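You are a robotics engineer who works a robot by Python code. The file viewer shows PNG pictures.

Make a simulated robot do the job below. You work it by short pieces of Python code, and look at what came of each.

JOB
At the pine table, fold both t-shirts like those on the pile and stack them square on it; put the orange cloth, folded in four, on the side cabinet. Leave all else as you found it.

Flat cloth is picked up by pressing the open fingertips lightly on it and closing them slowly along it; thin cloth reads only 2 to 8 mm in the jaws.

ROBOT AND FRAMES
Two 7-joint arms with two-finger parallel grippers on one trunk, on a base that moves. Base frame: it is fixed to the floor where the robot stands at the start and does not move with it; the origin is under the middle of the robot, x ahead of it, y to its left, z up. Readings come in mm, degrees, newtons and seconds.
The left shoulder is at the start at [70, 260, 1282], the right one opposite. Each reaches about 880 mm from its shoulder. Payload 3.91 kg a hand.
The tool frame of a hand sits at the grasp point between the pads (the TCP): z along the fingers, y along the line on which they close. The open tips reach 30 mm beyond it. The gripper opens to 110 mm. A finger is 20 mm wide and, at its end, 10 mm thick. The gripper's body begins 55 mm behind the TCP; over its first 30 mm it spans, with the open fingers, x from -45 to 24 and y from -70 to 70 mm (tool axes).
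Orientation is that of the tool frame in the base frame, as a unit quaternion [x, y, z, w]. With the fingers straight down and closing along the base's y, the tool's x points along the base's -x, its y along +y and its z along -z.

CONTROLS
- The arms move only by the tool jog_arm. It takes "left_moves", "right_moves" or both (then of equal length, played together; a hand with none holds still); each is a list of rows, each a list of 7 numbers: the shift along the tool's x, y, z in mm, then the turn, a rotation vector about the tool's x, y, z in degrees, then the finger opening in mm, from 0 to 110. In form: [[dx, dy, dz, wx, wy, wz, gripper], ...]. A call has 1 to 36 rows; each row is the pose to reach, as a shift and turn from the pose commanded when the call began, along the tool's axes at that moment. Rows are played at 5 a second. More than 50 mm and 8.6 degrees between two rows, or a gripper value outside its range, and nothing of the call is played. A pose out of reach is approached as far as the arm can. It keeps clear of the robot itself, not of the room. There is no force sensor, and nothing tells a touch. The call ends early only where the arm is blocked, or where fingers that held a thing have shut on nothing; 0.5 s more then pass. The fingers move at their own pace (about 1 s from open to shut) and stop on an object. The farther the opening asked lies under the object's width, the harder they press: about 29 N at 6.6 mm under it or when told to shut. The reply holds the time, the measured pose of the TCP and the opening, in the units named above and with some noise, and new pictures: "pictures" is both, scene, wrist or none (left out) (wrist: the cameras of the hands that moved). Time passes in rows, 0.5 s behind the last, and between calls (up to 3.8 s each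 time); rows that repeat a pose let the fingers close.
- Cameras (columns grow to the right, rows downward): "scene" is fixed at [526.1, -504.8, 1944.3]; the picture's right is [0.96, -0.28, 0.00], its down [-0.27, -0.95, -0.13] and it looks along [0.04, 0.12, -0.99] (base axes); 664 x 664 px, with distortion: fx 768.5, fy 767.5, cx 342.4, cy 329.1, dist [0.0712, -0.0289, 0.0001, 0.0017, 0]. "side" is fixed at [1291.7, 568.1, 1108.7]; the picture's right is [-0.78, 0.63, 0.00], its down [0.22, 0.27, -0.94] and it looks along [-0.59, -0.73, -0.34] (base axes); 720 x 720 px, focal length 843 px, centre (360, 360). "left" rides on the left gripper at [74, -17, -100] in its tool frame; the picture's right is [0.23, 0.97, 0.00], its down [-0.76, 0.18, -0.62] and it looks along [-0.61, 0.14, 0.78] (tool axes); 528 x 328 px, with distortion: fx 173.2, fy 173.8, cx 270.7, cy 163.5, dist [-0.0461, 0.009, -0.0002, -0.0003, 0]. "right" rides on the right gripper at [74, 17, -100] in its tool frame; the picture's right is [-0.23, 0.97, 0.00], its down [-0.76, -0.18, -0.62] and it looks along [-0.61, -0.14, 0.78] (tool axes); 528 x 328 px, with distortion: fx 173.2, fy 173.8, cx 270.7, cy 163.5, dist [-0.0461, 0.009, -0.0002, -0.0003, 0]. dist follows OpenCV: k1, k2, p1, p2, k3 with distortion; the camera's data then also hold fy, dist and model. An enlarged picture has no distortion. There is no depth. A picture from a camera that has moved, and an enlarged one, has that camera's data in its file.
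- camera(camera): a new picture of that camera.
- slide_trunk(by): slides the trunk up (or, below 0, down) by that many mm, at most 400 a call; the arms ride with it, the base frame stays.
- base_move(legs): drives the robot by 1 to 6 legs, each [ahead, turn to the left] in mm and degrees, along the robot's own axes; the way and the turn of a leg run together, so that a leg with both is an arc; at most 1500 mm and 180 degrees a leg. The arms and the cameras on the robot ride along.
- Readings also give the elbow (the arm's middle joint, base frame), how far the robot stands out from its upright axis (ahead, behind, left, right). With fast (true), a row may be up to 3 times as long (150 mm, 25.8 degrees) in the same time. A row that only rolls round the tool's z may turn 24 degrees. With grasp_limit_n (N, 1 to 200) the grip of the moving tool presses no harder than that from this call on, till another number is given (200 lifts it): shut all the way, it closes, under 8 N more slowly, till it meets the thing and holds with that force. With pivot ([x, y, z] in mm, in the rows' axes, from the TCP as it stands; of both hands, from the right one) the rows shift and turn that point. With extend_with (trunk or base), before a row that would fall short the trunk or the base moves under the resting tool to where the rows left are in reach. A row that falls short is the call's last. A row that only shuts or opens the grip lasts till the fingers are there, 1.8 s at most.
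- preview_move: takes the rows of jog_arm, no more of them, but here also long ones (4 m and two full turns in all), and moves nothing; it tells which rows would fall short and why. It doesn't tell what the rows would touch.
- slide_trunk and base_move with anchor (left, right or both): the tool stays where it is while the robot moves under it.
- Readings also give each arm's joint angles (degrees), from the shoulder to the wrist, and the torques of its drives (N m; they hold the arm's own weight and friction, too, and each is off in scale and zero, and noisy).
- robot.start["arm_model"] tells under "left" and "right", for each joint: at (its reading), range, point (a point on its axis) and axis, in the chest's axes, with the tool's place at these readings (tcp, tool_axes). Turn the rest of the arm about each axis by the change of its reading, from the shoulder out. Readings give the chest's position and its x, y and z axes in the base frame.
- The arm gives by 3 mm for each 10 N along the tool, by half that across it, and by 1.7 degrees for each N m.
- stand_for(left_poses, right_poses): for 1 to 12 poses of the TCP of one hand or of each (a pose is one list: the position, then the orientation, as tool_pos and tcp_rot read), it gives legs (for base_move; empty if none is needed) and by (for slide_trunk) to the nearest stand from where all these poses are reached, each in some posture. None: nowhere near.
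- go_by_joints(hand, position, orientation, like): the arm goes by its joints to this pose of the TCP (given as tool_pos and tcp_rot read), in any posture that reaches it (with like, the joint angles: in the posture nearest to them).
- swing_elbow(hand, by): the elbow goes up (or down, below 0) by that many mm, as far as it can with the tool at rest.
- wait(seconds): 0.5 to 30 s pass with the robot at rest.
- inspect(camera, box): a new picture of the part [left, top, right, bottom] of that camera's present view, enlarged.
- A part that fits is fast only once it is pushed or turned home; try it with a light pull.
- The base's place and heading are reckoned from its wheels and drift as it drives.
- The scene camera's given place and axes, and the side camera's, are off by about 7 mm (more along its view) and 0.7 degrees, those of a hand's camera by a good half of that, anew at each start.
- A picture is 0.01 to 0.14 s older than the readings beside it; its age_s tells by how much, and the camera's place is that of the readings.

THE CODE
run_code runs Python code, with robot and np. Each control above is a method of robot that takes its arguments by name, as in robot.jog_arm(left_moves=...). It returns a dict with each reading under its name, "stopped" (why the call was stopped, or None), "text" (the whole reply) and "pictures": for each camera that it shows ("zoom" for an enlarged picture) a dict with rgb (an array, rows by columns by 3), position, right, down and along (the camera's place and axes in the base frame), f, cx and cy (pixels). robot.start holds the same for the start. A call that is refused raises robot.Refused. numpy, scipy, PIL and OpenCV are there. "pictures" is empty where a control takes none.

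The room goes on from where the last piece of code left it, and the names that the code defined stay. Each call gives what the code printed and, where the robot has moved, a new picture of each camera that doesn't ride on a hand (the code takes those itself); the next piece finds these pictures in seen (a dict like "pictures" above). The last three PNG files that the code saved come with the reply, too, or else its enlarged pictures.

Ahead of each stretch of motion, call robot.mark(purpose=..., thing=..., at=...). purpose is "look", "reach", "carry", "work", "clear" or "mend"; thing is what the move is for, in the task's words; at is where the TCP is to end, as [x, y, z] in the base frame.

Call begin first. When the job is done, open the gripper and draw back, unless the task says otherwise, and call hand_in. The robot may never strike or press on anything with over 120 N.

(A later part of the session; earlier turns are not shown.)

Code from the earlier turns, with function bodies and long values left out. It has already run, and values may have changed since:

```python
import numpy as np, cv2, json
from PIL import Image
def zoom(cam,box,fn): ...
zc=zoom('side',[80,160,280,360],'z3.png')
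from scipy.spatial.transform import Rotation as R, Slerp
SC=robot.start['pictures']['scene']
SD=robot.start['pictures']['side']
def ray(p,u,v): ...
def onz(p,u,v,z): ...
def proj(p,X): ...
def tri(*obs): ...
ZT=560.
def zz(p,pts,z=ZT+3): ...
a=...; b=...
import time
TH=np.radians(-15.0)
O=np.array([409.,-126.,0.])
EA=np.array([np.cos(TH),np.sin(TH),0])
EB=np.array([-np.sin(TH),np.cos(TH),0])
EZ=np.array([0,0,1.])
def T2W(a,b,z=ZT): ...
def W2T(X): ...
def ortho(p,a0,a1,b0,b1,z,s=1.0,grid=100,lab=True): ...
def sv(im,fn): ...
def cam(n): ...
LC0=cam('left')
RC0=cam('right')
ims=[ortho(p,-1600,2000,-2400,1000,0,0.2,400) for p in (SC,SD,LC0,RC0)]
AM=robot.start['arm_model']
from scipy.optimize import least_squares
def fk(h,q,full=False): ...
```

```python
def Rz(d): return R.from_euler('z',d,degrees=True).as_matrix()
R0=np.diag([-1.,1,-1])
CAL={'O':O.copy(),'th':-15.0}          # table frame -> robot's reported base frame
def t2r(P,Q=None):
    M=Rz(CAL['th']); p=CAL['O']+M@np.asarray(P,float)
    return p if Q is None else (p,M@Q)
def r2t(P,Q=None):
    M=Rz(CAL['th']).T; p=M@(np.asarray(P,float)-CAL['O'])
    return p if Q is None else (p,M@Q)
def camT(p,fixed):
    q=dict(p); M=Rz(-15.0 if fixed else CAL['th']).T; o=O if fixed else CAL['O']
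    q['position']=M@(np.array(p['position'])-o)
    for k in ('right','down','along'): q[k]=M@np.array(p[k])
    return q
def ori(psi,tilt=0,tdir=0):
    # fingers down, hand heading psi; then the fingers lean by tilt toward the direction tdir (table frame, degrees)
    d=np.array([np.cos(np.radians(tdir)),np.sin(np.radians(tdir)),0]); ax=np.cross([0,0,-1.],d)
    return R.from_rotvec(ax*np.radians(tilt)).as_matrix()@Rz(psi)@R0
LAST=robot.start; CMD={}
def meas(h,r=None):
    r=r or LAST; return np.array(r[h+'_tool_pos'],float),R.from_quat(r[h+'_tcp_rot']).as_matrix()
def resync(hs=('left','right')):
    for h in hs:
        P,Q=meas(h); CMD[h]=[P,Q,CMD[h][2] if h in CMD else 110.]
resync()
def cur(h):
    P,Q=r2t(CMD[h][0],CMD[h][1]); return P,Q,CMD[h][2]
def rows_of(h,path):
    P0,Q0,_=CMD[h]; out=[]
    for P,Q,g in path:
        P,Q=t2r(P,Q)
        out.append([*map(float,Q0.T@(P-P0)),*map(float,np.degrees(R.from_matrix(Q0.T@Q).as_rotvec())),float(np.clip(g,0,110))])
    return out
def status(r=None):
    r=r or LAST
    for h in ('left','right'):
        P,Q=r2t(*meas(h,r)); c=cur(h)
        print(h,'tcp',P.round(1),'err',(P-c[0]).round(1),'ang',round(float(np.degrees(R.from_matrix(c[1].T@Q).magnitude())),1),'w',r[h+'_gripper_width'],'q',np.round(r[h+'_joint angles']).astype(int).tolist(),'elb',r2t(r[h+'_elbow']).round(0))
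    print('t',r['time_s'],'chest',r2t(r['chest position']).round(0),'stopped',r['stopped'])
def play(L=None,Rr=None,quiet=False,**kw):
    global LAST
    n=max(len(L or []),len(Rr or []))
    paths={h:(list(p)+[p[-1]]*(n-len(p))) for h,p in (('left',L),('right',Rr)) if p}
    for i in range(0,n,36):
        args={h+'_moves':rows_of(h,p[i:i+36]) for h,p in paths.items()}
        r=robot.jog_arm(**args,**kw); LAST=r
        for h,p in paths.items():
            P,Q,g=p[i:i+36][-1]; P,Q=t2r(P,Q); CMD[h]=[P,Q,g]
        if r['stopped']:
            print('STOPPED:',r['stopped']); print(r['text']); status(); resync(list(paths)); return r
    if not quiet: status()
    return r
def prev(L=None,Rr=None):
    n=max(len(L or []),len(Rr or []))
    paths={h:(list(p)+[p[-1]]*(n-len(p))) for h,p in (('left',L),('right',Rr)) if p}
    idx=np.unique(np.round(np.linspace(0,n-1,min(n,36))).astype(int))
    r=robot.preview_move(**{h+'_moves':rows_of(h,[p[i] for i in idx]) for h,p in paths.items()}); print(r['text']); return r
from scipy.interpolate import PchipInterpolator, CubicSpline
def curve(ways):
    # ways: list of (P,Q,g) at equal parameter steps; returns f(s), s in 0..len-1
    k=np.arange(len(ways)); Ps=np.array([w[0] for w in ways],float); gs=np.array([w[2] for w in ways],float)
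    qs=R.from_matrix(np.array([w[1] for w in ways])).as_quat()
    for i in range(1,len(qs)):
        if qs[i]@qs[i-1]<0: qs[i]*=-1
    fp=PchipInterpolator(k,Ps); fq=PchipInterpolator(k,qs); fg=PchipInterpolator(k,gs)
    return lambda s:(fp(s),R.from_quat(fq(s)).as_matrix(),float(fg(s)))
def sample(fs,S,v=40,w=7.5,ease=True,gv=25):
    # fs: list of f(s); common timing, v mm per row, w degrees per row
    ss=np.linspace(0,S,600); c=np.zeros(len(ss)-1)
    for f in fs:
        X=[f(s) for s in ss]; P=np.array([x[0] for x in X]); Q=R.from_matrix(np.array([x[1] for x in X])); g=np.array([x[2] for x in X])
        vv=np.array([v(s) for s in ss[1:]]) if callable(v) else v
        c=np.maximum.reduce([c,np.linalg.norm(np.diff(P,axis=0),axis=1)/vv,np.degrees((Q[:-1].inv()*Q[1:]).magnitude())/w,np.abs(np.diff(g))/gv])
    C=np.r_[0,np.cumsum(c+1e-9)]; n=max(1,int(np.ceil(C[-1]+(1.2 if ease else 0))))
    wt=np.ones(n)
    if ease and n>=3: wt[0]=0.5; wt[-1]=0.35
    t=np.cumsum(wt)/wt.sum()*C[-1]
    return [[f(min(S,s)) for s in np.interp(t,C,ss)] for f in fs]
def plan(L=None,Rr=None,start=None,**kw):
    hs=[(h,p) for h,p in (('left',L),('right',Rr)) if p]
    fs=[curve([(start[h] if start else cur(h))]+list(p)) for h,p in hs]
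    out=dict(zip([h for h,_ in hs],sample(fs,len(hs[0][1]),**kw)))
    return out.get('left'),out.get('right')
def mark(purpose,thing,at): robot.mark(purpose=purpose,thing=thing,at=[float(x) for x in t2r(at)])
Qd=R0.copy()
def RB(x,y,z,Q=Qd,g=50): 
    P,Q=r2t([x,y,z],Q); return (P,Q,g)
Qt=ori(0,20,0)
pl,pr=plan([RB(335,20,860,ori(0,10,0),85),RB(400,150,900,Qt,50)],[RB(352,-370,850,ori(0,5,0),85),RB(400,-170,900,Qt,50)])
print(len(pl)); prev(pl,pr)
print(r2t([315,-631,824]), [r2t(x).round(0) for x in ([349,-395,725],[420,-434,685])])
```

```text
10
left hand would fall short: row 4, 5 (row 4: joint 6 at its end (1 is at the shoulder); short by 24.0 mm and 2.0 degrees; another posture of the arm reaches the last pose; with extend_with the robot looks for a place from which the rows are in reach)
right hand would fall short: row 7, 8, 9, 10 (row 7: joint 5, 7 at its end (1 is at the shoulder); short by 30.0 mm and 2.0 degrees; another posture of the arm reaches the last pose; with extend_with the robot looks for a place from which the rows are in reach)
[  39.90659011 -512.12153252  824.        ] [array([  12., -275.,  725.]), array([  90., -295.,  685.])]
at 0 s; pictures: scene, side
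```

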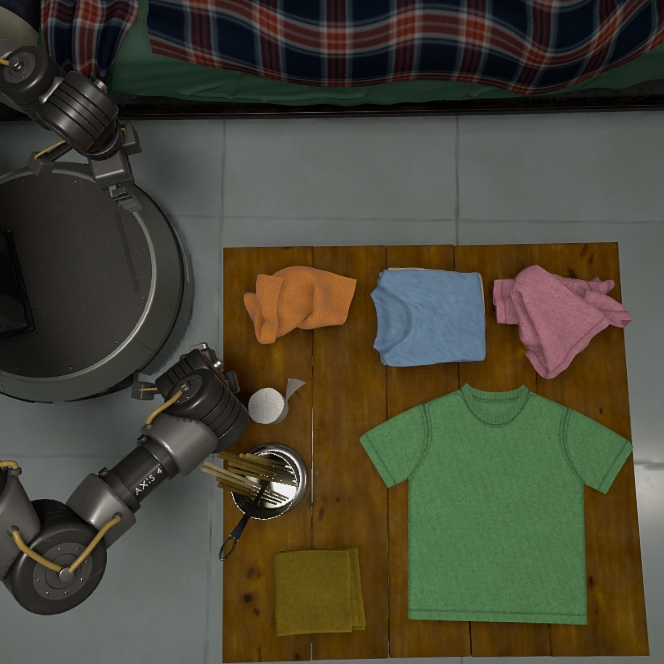

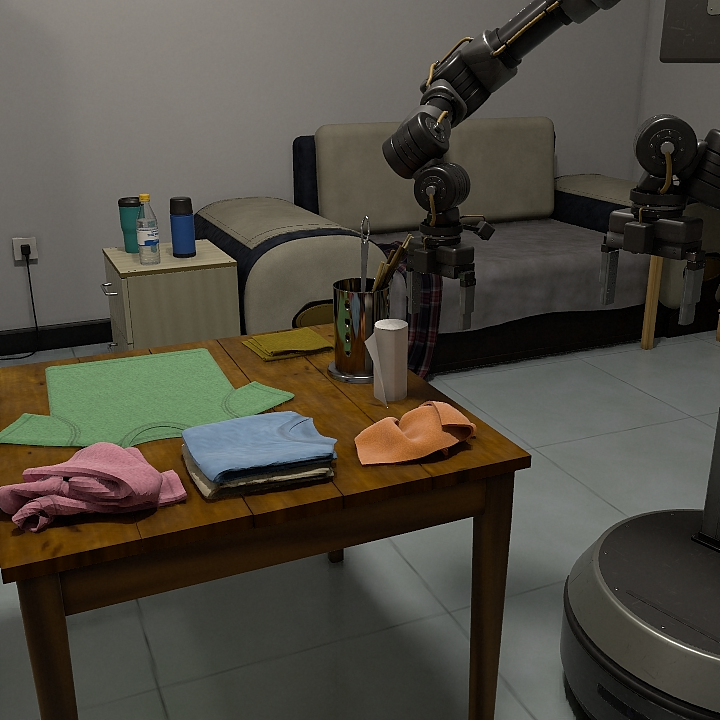

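```python
RNG=np.array(AM['left']['range'])
_pre={h:([np.array(a)/np.linalg.norm(a) for a in AM[h]['axis']],[np.array(p) for p in AM[h]['point']],np.array(AM[h]['at']),np.array(AM[h]['tcp']),np.array(AM[h]['tool_axes']).T) for h in AM}
def rod(k,t):
    K=np.array([[0,-k[2],k[1]],[k[2],0,-k[0]],[-k[1],k[0],0]]); return np.eye(3)+np.sin(t)*K+(1-np.cos(t))*K@K
def fkJ(h,q):
    axs,ps,at,tcp,TA=_pre[h]; Rm=np.eye(3); t=np.zeros(3); W=[];Pp=[]
    for i in range(7):
        W.append(Rm@axs[i]); Pp.append(Rm@ps[i]+t)
        Ri=rod(axs[i],np.radians(q[i]-at[i])); t=Rm@(ps[i]-Ri@ps[i])+t; Rm=Rm@Ri
    P=Rm@tcp+t; W=np.array(W); Pp=np.array(Pp)
    return P,Rm@TA,np.vstack([np.cross(W,P-Pp).T,200*W.T])*np.pi/180,Pp
MID=RNG.mean(1); HALF=(RNG[:,1]-RNG[:,0])/2
def ik(h,P,Q,q0,it=60,null=0.15):
    q=np.array(q0,float)
    for k in range(it):
        p,Qq,J,_=fkJ(h,q); e=np.r_[P-p,200*R.from_matrix(Q@Qq.T).as_rotvec()]
        x=(q-MID)/HALF; Wt=1/(1+30*np.abs(x)**8)
        Jw=J*Wt; A=np.linalg.inv(Jw@J.T+0.05*np.eye(6)); dq=Jw.T@A@e
        g=-(x**5)*HALF*null*(k<it-8); dq+=g-Jw.T@A@(J@g)
        m=np.abs(dq).max(); q=np.clip(q+dq*min(1,15/(m+1e-9)),RNG[:,0],RNG[:,1])
    p,Qq,J,Pp=fkJ(h,q); e=np.r_[P-p,200*R.from_matrix(Q@Qq.T).as_rotvec()]
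    return q,np.linalg.norm(e),np.min(HALF-np.abs(q-MID)),Pp[3]
SEED={'left':[20,20,-30,80,0,-60,20],'right':[20,20,-30,80,0,-60,20]}
def chk(h,P,Q,base,zs,q0=None):
    # base=(a,b,heading) in table frame
    M=Rz(base[2]).T; p=M@(np.array(P,float)-[base[0],base[1],zs]); return ik(h,p,M@Q,SEED[h] if q0 is None else q0)
for zs in (1000,1080,1160,1240):
    print('zs',zs)
    for h,P,Q in [('left',(350,-310,590),ori(180)),('right',(610,-320,590),ori(180)),('left',(420,-600,1020),ori(270,30,180)),('right',(420,-350,1020),ori(270,30,180)),('left',(690,-600,590),ori(270,30,180)),('right',(690,-350,590),ori(270,30,180)),('left',(300,-620,590),ori(180)),('right',(290,-330,590),ori(180)),('right',(600,-700,590),ori(180)),('left',(600,-700,590),ori(180)),('right',(230,-80,590),ori(180,20,180)),('left',(400,-200,620),ori(180))]:
        q,e,m,el=chk(h,P,Q,(920,-380,180),zs); print(' ',h,P,q.round(0),round(e,1),round(m),el.round(0))
```

```text
zs 1000
  left (350, -310, 590) [  40.  -23.  -23.   55.   -8. -100.   40.] 0.0 0 [ 313.  102. -245.]
  right (610, -320, 590) [   1.   -0.  -40.  125.    1. -115.   40.] 50.2 0 [ 102. -237. -377.]
  left (420, -600, 1020) [ 110.   37.  -91.  139.   84. -115.  102.] 236.2 0 [371. 463. 112.]
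  right (420, -350, 1020) [  69.  -19.  -26.  117.    2. -115.  -59.] 204.4 0 [ 410. -124. -102.]
  left (690, -600, 590) [-42. -21.  18. 144. -42. -73. 105.] 42.2 0 [-145.  133. -286.]
  right (690, -350, 590) [   8.   11.  -74.  132.  -37. -115.   16.] 25.0 0 [ 132. -304. -372.]
  left (300, -620, 590) [  36.   -1.   -3.   72.    3. -108.    0.] 0.0 7 [ 317.  253. -288.]
  right (290, -330, 590) [ 58. -10. -13.  30. -69. -84.  85.] 0.0 13 [ 400. -185. -172.]
  right (600, -700, 590) [  22.  -23.  -60.   59.    3. -103.   64.] 231.9 0 [ 211.  -88. -307.]
  left (600, -700, 590) [   9.   44.  -51.  134.   72. -115.  -11.] 46.9 0 [ 133.  508. -281.]
  right (230, -80, 590) [ 42.  11.  -0.  60. -56. -77.  51.] 0.0 28 [ 343. -332. -254.]
  left (400, -200, 620) [  41.  -23.  -31.   52.   -5. -102.   48.] 122.9 0 [ 313.   98. -242.]
zs 1080
  left (350, -310, 590) [ 50. -21. -28.  26. -38. -75.  71.] 0.0 2 [ 354.  112. -203.]
  right (610, -320, 590) [  -2.    3.  -41.  113.    3. -110.   39.] 0.0 5 [  83. -257. -379.]
  left (420, -600, 1020) [  98.   37.  -96.  140.   84. -115.  104.] 169.0 0 [388. 463.  43.]
  right (420, -350, 1020) [  56.  -15.  -32.  121.    2. -115.  -56.] 162.0 0 [ 383. -147. -182.]
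  left (690, -600, 590) [-34.  15. -38. 134.  59. -57.  66.] 0.0 10 [-119.  341. -319.]
  right (690, -350, 590) [  27.   14. -102.  119.  -20. -107.   30.] 0.0 8 [ 234. -321. -337.]
  left (300, -620, 590) [ 43.   5.  -1.  44. -63. -85.  60.] 0.0 21 [ 351.  293. -253.]
  right (290, -330, 590) [ 53. -11. -21.  24. -41. -73.  61.] 0.0 12 [ 384. -180. -198.]
  right (600, -700, 590) [ 23. -23. -57.  45. -12. -89.  77.] 236.5 0 [ 217.  -88. -305.]
  left (600, -700, 590) [ -12.    1.    8.  121.    8. -110.  -15.] 0.0 5 [  23.  273. -376.]
  right (230, -80, 590) [ 40.  13. -12.  50. -38. -63.  41.] 0.0 36 [ 333. -338. -262.]
  left (400, -200, 620) [ 46. -23. -31.  30. -28. -82.  71.] 113.9 0 [ 336.   98. -217.]
zs 1160
  left (350, -310, 590) [ 47. -23. -23.  12.  -1. -61.  35.] 40.4 0 [ 341.  102. -213.]
  right (610, -320, 590) [ -3.   4. -42. 100.   8. -96.  35.] 0.0 19 [  74. -263. -379.]
  left (420, -600, 1020) [  84.   38.  -97.  138.   84. -115.  104.] 107.0 0 [386. 467. -36.]
  right (420, -350, 1020) [  44.  -10.  -36.  121.    1. -115.  -53.] 107.6 0 [ 345. -176. -248.]
  left (690, -600, 590) [-24.  30. -54. 117.  50. -51. 102.] 0.0 27 [ -51.  426. -320.]
  right (690, -350, 590) [  28.   10. -104.  103.  -47.  -96.   61.] 0.0 19 [ 241. -294. -337.]
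  left (300, -620, 590) [ 44.   5. -14.  28. -37. -67.  42.] 0.0 26 [ 355.  288. -249.]
  right (290, -330, 590) [ 51. -16. -13.  10.   0. -60.  20.] 14.1 7 [ 369. -148. -206.]
  right (600, -700, 590) [ 22. -23. -57.  36.  -4. -78.  71.] 241.0 0 [ 210.  -88. -308.]
  left (600, -700, 590) [-13.   1.   5. 107.  21. -95. -25.] 0.0 20 [  17.  268. -376.]
  right (230, -80, 590) [ 43.   8. -11.  27. -17. -48.  20.] 0.0 25 [ 349. -305. -253.]
  left (400, -200, 620) [ 46. -23. -35.  15. -16. -66.  61.] 142.2 0 [ 333.   96. -219.]
zs 1240
  left (350, -310, 590) [ 40. -23. -21.  11.   4. -51.  28.] 59.8 0 [ 314.  102. -244.]
  right (610, -320, 590) [ -1.   3. -40.  83. -12. -80.  51.] 0.0 26 [  88. -261. -379.]
  left (420, -600, 1020) [  55.   36.  -73.  133.   69. -115.  100.] 53.5 0 [ 341.  460. -176.]
  right (420, -350, 1020) [  35.   -4.  -41.  119.    0. -115.  -49.] 49.5 0 [ 306. -211. -293.]
  left (690, -600, 590) [-29.  19. -36.  99.  28. -38. 107.] 0.0 37 [ -82.  367. -331.]
  right (690, -350, 590) [-12.   3. -69.  82.  58. -44. -75.] 0.0 26 [  -1. -250. -373.]
  left (300, -620, 590) [ 45.  -3.   3.  10.   6. -53.  -5.] 24.4 8 [ 357.  245. -248.]
  right (290, -330, 590) [ 44. -16.  -9.  11.   7. -51.  12.] 55.8 7 [ 342. -153. -242.]
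  right (600, -700, 590) [ 25. -23. -64.  15. -13. -57.  82.] 297.6 0 [ 225.  -87. -300.]
  left (600, -700, 590) [ -8.  12.   6.  87. -52. -74.  46.] 0.0 32 [  47.  340. -370.]
  right (230, -80, 590) [ 43.   3.   6.  13.  -0. -32.  -6.] 35.7 11 [ 350. -279. -256.]
  left (400, -200, 620) [ 39. -23. -32.  13.   1. -56.  43.] 154.1 0 [ 304.   98. -250.]
at 0 s; pictures: none, as the robot has not moved
```

```python
for tl,z in [(35,860),(45,880)]:
    pl,pr=plan([RB(370,40,835,ori(0,tl/2,0),85),RB(430,160,z,ori(0,tl,0),50)],[RB(352,-385,830,ori(0,tl/2,0),85),RB(430,-260,z,ori(0,tl,0),50)])
    print(len(pl)); r=prev(pl,pr)
print(r.keys())
```

```text
9
every row is in reach
9
every row is in reach
dict_keys(['stopped', 'text', 'every row is in reach', 'pictures'])
at 0 s; pictures: scene, side
```

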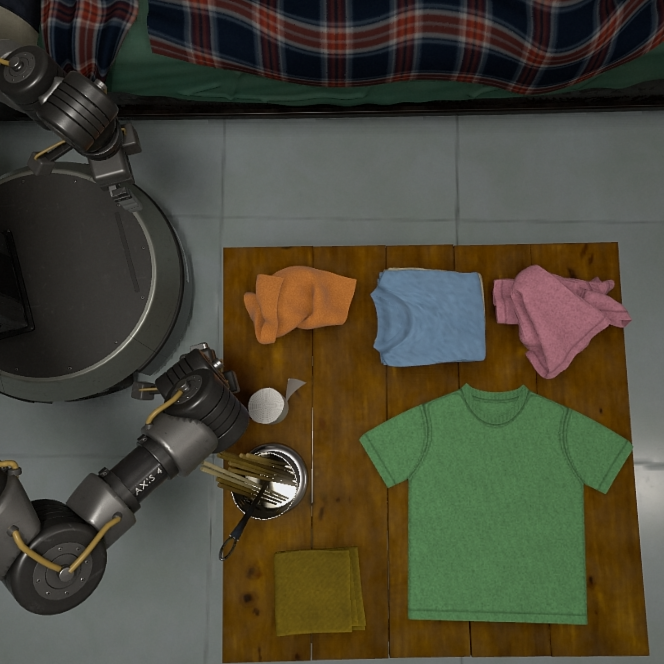

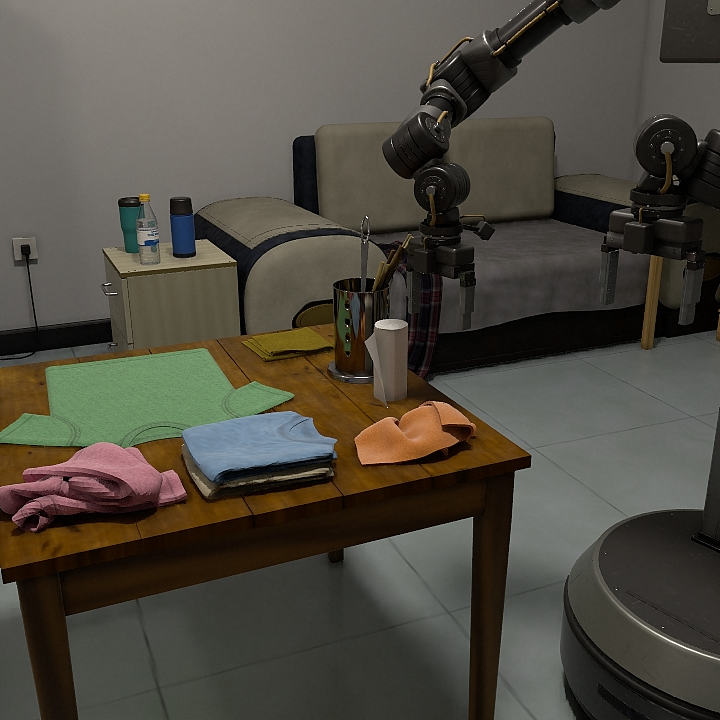

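```python
mark('reach','green t-shirt',(330,-480,880))
play(pl,pr)
def drive(legs,**kw):
    global LAST
    r=robot.base_move(legs=legs,**kw); LAST=r; resync()
    x,y,hd=r['robot x, y, heading']; print('base',r2t([x,y,0]).round(0),hd-CAL['th'],'stands',r['stands out'],r['stopped']); return r
print(LAST['robot x, y, heading'],LAST['stands out'])
r=drive([[0,-105],[672,0],[262,30]])
status()
LC1=cam('left'); RC1=cam('right')
sv(cv2.resize(np.vstack([LC1['rgb'],RC1['rgb']]),None,fx=2,fy=2,interpolation=cv2.INTER_CUBIC),'z1.png')
```

```text
left tcp [-53.9 281.3 880.5] err [-0.1 -0.3  0.5] ang 0.1 w 49.1 q [40, 37, -82, 128, -32, -90, 115] elb [-278.  534. 1038.]
right tcp [  55.  -123.7  879.8] err [ 0.   0.3 -0.2] ang 0.1 w 49.1 q [-9, 24, -27, 130, 29, -71, 8] elb [-284. -363.  933.]
t 2.7 chest [-427.   15. 1283.] stopped None
[-0.4, 7.0, -0.1] [460.0, 280.0, 530.0, 480.0]
base [-288. -888.    0.] -55.8 stands [460.0, 280.0, 530.0, 480.0] None
left tcp [   86.3 -1154.8   880.4] err [0. 0. 0.] ang 0.0 w 49.1 q [40, 37, -81, 127, -32, -90, 115] elb [ 252. -861. 1038.]
right tcp [ -261.5 -1389.9   880.5] err [0. 0. 0.] ang 0.0 w 49.1 q [-9, 24, -27, 130, 28, -71, 8] elb [ -598. -1149.   933.]
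t 12.9 chest [-287. -888. 1283.] stopped None
at 13 s; pictures: scene, side, z1.png
```

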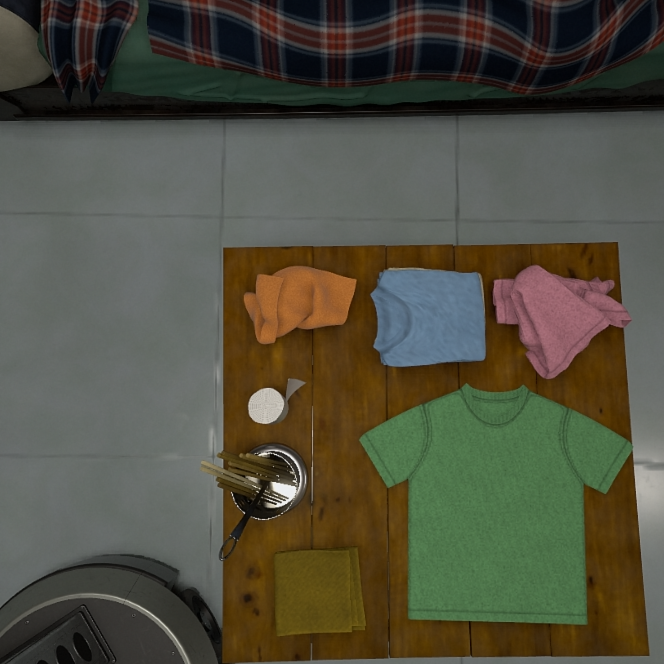

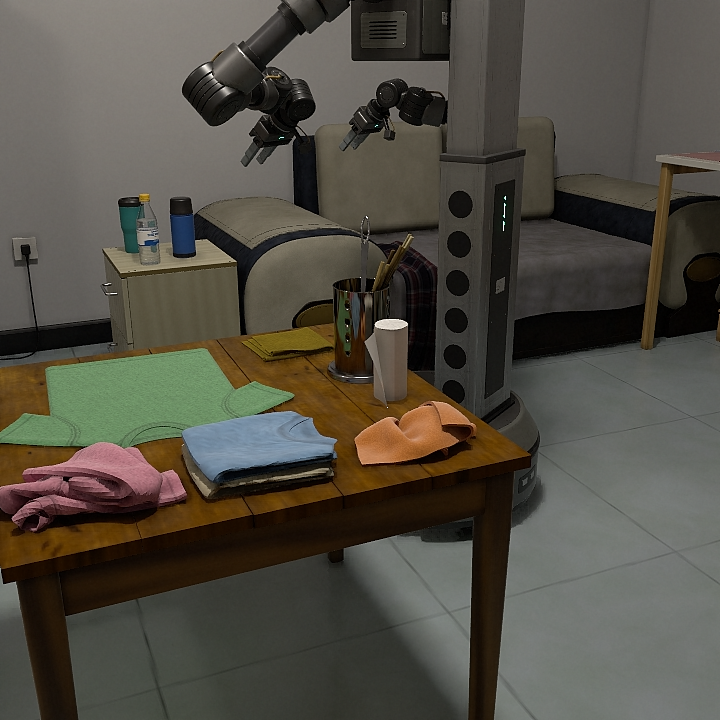

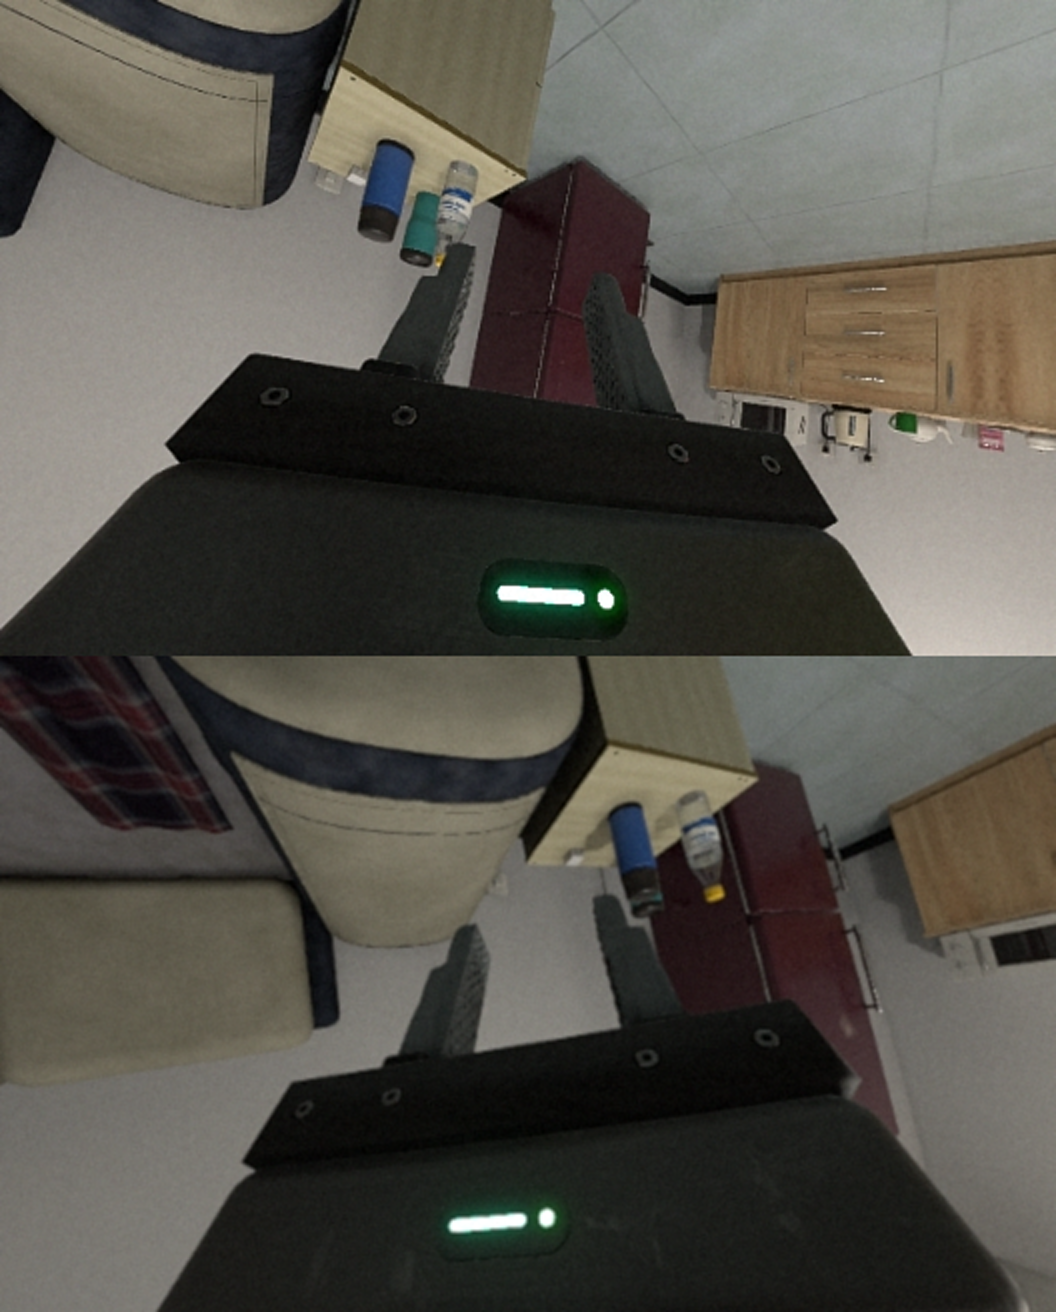

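```python
SCt=camT(SC,True); SDt=camT(SD,True); L1=camT(LC1,False); R1=camT(RC1,False); zct=camT(zc,True)
print('NW',tri((L1,170.5,32.5),(R1,303,43),(zct,565,365)))
print('NE',tri((L1,263.5,88.5),(R1,378.5,61),(zct,146,408)))
print('SW',tri((L1,154.5,81),(R1,264,104),(zct,456,286)))
for nm,uv in [('fridge',(290,79)),('fridge2',(325,106)),('dresser',(360,137)),('dresser2',(527,121)),('cab foot',(277,6))]: print(nm,onz(L1,*uv,0).round(0))
s=camT(seen['scene'],True)
pts=np.array([onz(s,u,v,300) for u,v in [(0,607),(50,572),(100,563),(150,574),(190,605),(215,650)]])[:,:2]
f=least_squares(lambda x:np.linalg.norm(pts-x[:2],axis=1)-x[2],[-288,-888,280]); print(f.x.round(0))
zl=zoom('left',[140,20,280,140],'z1.png'); zr=zoom('right',[250,25,390,140],'z2.png')
zl=camT(zl,False); zr=camT(zr,False)
```

```text
NW (array([   15.5, -1613.6,   506.9]), [27.5, 5.5, 28.6])
NE (array([  361.9, -1598.3,   509.1]), [24.1, 10.2, 21.0])
SW (array([   28.1, -1945.7,   521.7]), [33.1, 9.1, 33.9])
fridge [  935. -2022.     0.]
fridge2 [ 1478. -2002.     0.]
dresser [ 2520. -2018.    -0.]
dresser2 [2478. -597.    0.]
cab foot [  434. -1685.     0.]
[-301. -858.  261.]
at 13 s; pictures: z1.png, z2.png
```

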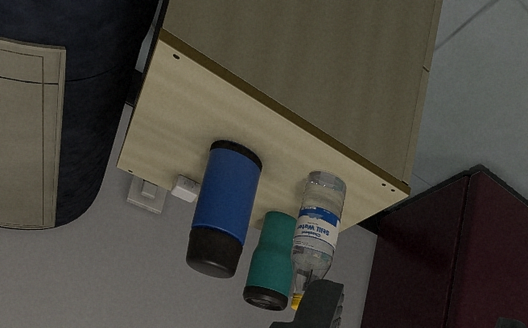

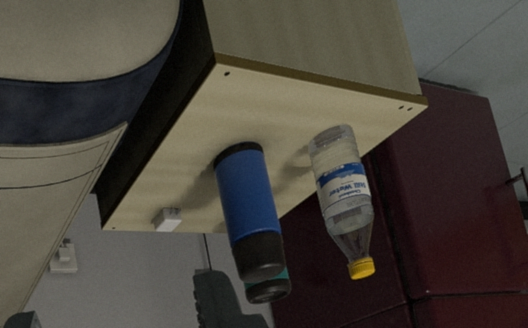

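```python
def tips(h,r=None):
    r=r or LAST; P,Q=meas(h,r); w=r[h+'_gripper_width']
    return np.array([P+Q@[0,s*(w/2+5),30] for s in (-1,1)])
print(proj(SD,tips('left')).round(1),proj(SD,tips('right')).round(1))
zt=zoom('side',[230,80,380,180],'z1.png')
def setcal(x,base):
    # x: da,db,dth of the true robot against the reckoned one, turning about base (reported frame)
    th=-15.0-x[2]; pT=Rz(-15).T@(base-O)+[x[0],x[1],0]
    CAL['th']=th; CAL['O']=base-Rz(th)@pT
base=np.array([*LAST['robot x, y, heading'][:2],0.])
def res(x):
    setcal(x,base); L1=camT(LC1,False); R1=camT(RC1,False); out=[]
    for l,r_,s in [((170.5,32.5),(303,43),(565,365)),((263.5,88.5),(378.5,61),(146,408)),((154.5,81),(264,104),(456,286))]:
        X=onz(zct,*s,x[3]); out+=list(proj(L1,X)[0]-l)+list(proj(R1,X)[0]-r_)
    for h,uv in (('left',(253,164.5)),('right',(349,148.5))):
        out+=list((proj(SDt,r2t(tips(h).mean(0)))[0]-uv)*0.5)
    return out
f=least_squares(res,[0,0,0,500],diff_step=1e-3,x_scale=[10,10,1,10]); print(f.x.round(1),np.round(f.fun,1))
f=least_squares(res,[5,5,1,500],diff_step=1e-2,x_scale=[10,10,1,10]); print(f.x.round(1),np.round(f.fun,1))
res(f.x); ZC=f.x[3]
print('base',r2t(base).round(0),LAST['robot x, y, heading'][2]-CAL['th'])
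def orthoT(p,a0,a1,b0,b1,z,s=1.0,grid=50):
    q=dict(p); M=Rz(-15.); q['position']=O+M@p['position']
    for k in ('right','down','along'): q[k]=M@p[k]
    return ortho(q,a0,a1,b0,b1,z,s,grid)
sv(np.hstack([orthoT(p,-50,400,-2000,-1520,ZC,1.1) for p in (zct,camT(LC1,False),camT(RC1,False))]),'z2.png')
```

```text
[[243.8 157.2]
 [228.2 159.6]] [[337.  142.6]
 [325.4 144.4]]
[-19.6  57.3  -2.  496. ] [-0.6 -1.6  1.2  4.3 -1.2 -2.4  0.9  1.4  1.  -4.4  1.8 -0.7 -0.1 -2.4
  1.  -1.8]
[-19.5  57.5  -2.  496.1] [-0.6 -1.6  1.2  4.3 -1.2 -2.4  0.9  1.5  1.  -4.4  1.8 -0.7 -0.1 -2.4
  1.  -1.8]
base [-307. -830.    0.] -57.8043440662947
at 13 s; pictures: z1.png, z2.png
```

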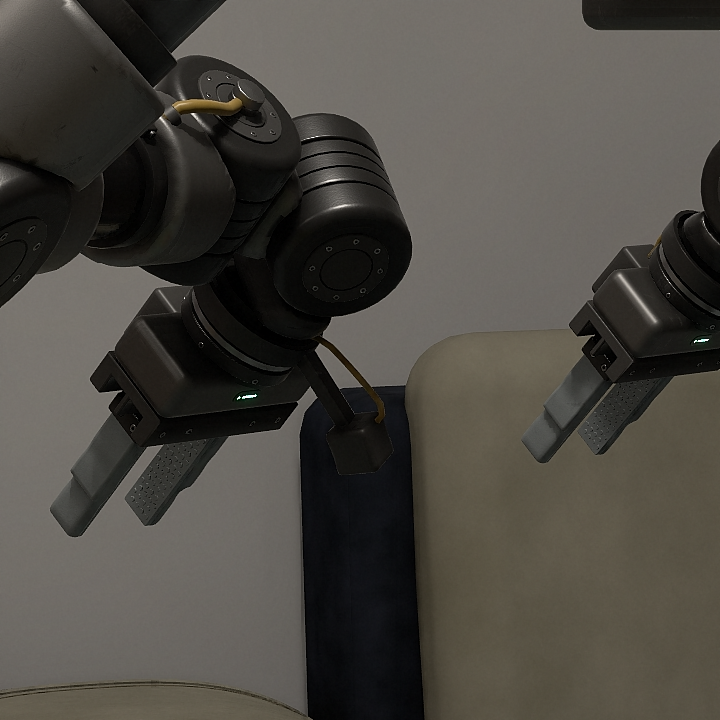

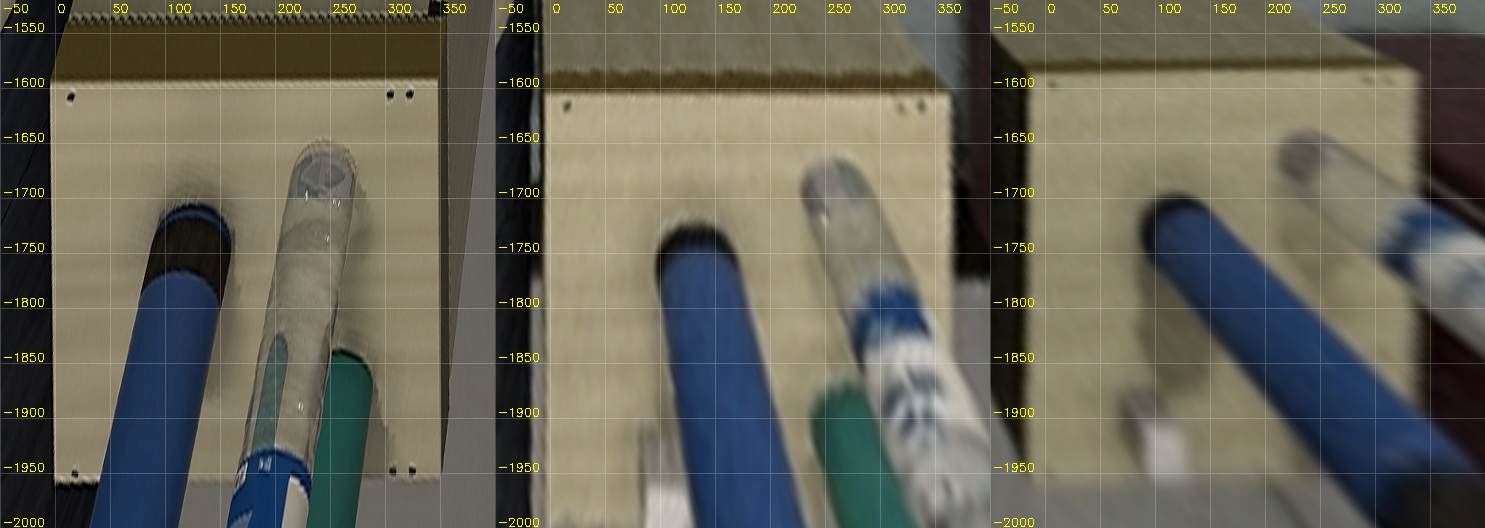

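```python
mark('reach','green t-shirt',(330,-480,880))
r=drive([[100,0],[512,57.5],[650,0]])
LC2=cam('left'); RC2=cam('right')
sv(cv2.resize(np.vstack([LC2['rgb'][::-1,::-1],RC2['rgb'][::-1,::-1]]),None,fx=2,fy=2,interpolation=cv2.INTER_CUBIC),'z1.png')
```

```text
base [  -46. -1100.     0.] -26.3043440662947 stands [460.0, 280.0, 530.0, 480.0] stopped in leg 2: the robot was blocked; the commanded pose is now the measured one
at 22 s; pictures: scene, side, z1.png
```

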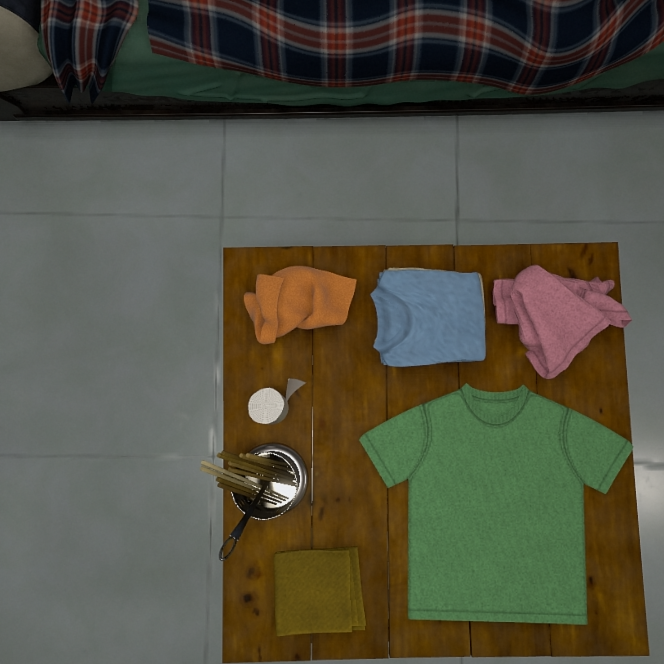

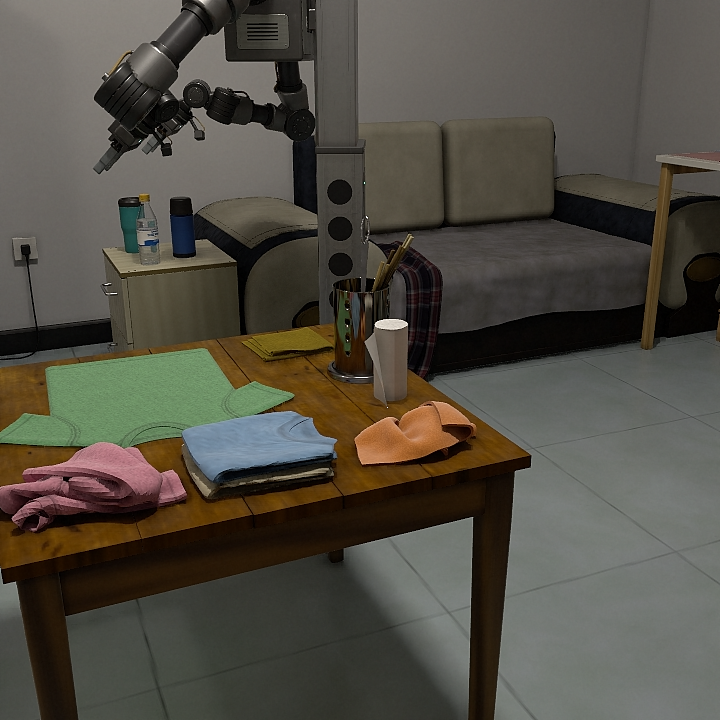

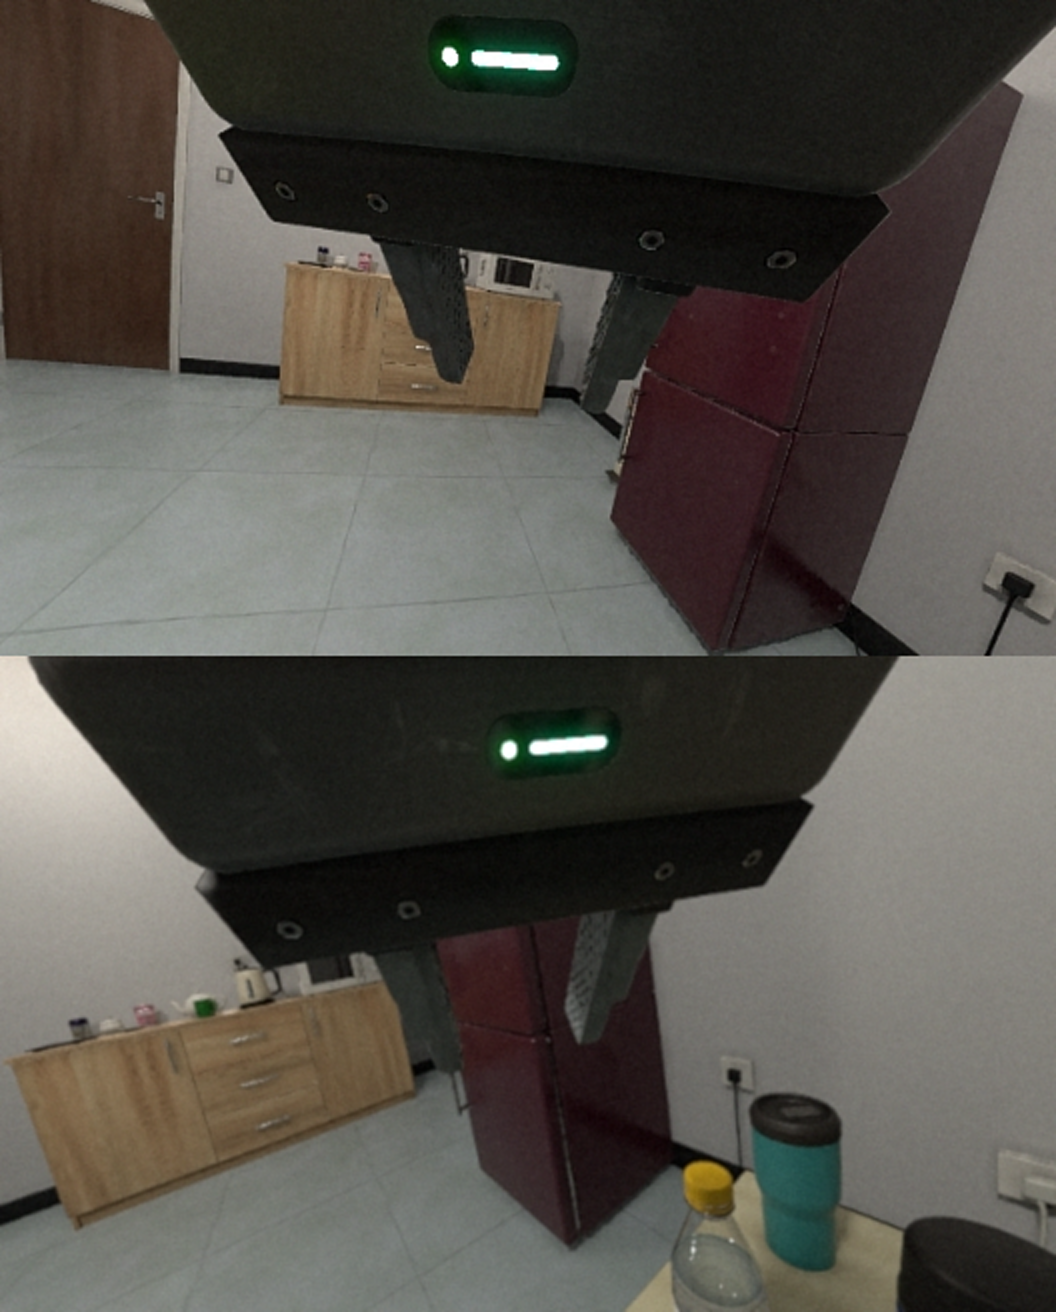

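```python
print(r['text'])
z1=zoom('side',[250,440,550,720],'z1.png')
z2=zoom('side',[80,0,440,360],'z2.png')
s=cam('side')
d=np.abs(s['rgb'].astype(int)-SD['rgb']).max(2).astype(np.uint8)
s2=cam('scene'); d2=np.abs(s2['rgb'].astype(int)-SC['rgb']).max(2).astype(np.uint8)
sv(np.hstack([np.clip(d[:664]*3.,0,255),np.clip(d2*3.,0,255)]).astype(np.uint8),'z3.png')
```

```text
time_s: 21.7
left_tool_pos: [531.4, -1378.9, 879.4]
left_tcp_rot: [0.311, 0.87, -0.129, 0.359]
left_gripper_width: 49.1
left_joint angles: [39.6, 36.7, -81.4, 127.4, -31.6, -90.4, 114.7]
left_joint torques: [13.07, 3.59, 6.16, 4.79, 0.85, -0.1, 0.01]
left_elbow: [604.0, -1049.0, 1038.0]
right_tool_pos: [266.0, -1703.9, 879.7]
right_tcp_rot: [0.312, 0.87, -0.129, 0.359]
right_gripper_width: 49.1
right_joint angles: [-9.3, 24.0, -27.1, 130.3, 29.0, -70.9, 7.1]
right_joint torques: [4.5, 3.97, 3.32, 6.31, 0.11, 0.58, 0.0]
right_elbow: [-126.0, -1566.0, 932.0]
trunk travel left (down, up): [-793.0, 147.0]
robot x, y, heading: [95.5, -1230.6, -39.3]
stands out: [460.0, 280.0, 530.0, 480.0]
chest position: [97.8, -1230.8, 1283.2]
chest axes: [[0.7736, -0.6336, -0.0014], [0.6336, 0.7736, -0.0003], [0.0012, -0.0007, 1.0]]
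stopped in leg 2: the robot was blocked; the commanded pose is now the measured one
at 22 s; pictures: z1.png, z2.png, z3.png
```

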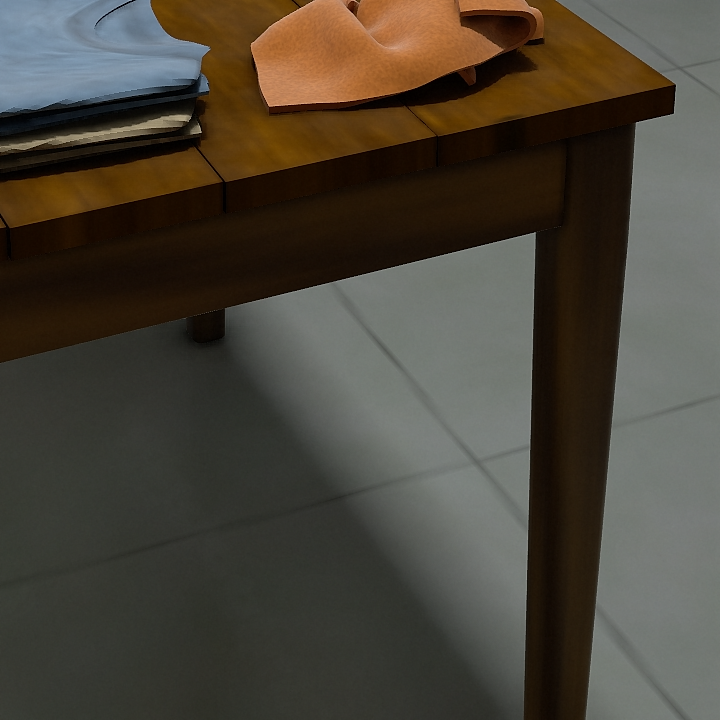

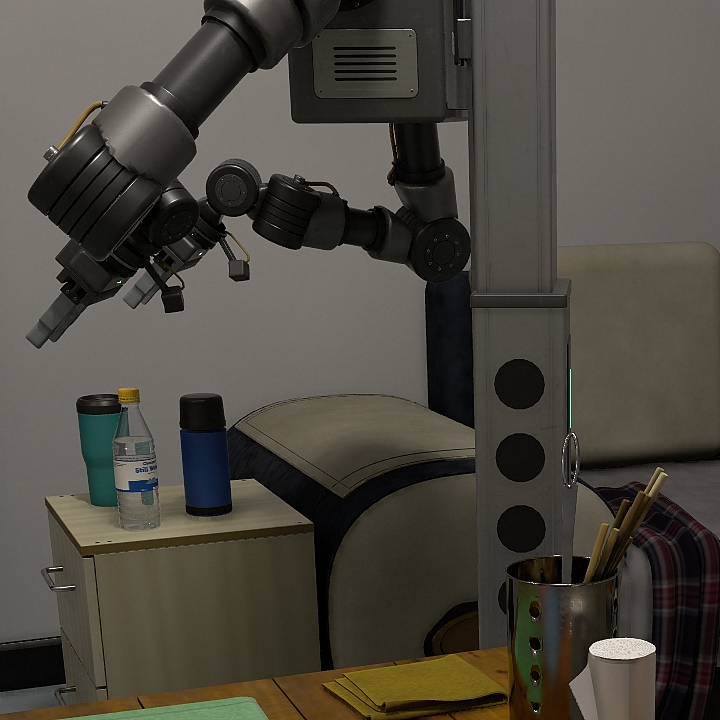

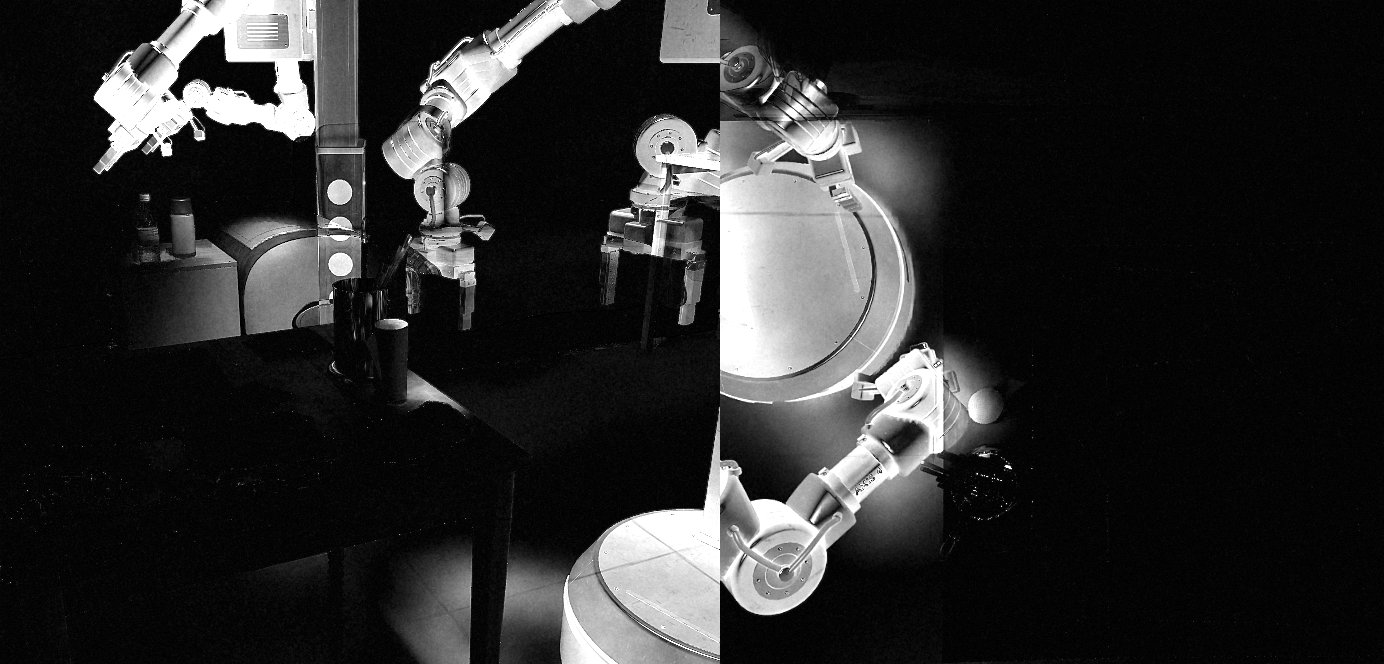

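```python
def basepose():
    x,y,hd=LAST['robot x, y, heading']; p=r2t([x,y,0]); return p[0],p[1],hd-CAL['th']
a_,b_,hd=basepose()
P,Q,g=cur('left')
pl,_=plan([(P+[0,0,-20],ori(hd-90,20,hd),50)],None)
print(len(pl)); r=prev(pl)
if r['every row is in reach']:
    mark('look','floor ahead of the base',pl[-1][0]); play(pl)
    LC3=cam('left'); sv(cv2.resize(LC3['rgb'],None,fx=2,fy=2,interpolation=cv2.INTER_CUBIC),'z1.png')
    sv(orthoT(camT(LC3,False),-400,1200,-1800,-500,0,0.6,100),'z2.png')
```

```text
14
every row is in reach
at 22 s; pictures: scene, side
```

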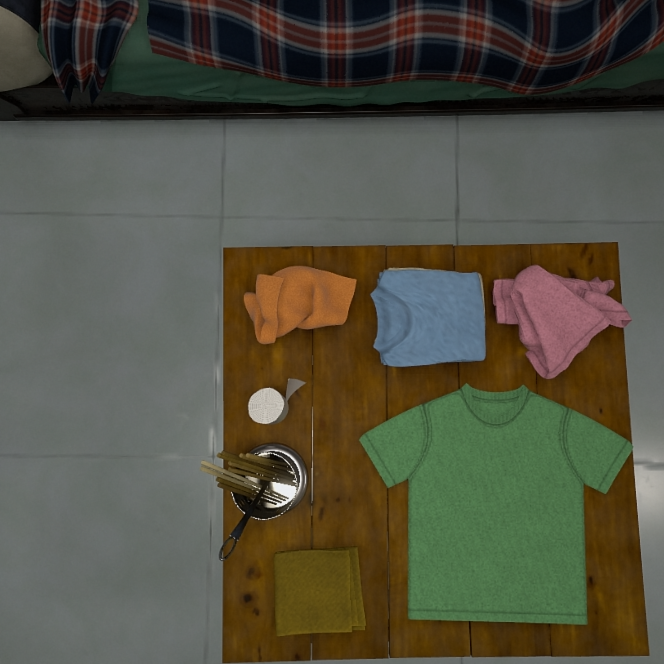

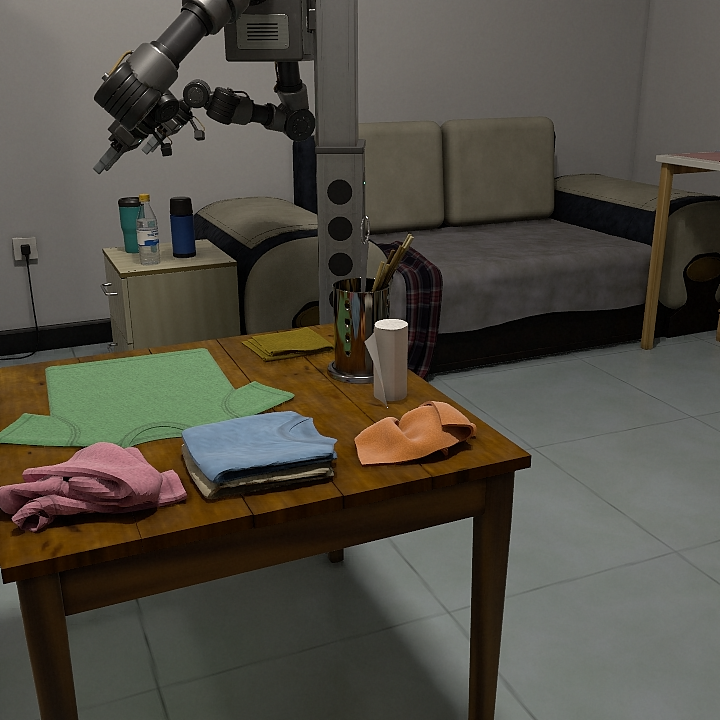

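```python
def ok(r): return 'every row is in reach' in r['text']
mark('look','floor ahead of the base',pl[-1][0]); play(pl)
LC3=cam('left'); sv(cv2.resize(LC3['rgb'],None,fx=2,fy=2,interpolation=cv2.INTER_CUBIC),'z1.png')
sv(orthoT(camT(LC3,False),-400,1200,-1800,-500,0,0.6,100),'z2.png')
```

```text
left tcp [  411.5 -1146.    860. ] err [-0.9  0.3  0.6] ang 0.4 w 49.1 q [0, 0, -14, 121, -20, -103, -57] elb [ 161. -916.  905.]
right tcp [  225.9 -1522.4   880.3] err [-1.   0.3  0.6] ang 0.0 w 49.1 q [-9, 24, -27, 130, 29, -71, 7] elb [ -186. -1476.   932.]
t 24.9 chest [  -45. -1099.  1283.] stopped None
at 25 s; pictures: scene, side, z1.png, z2.png
```

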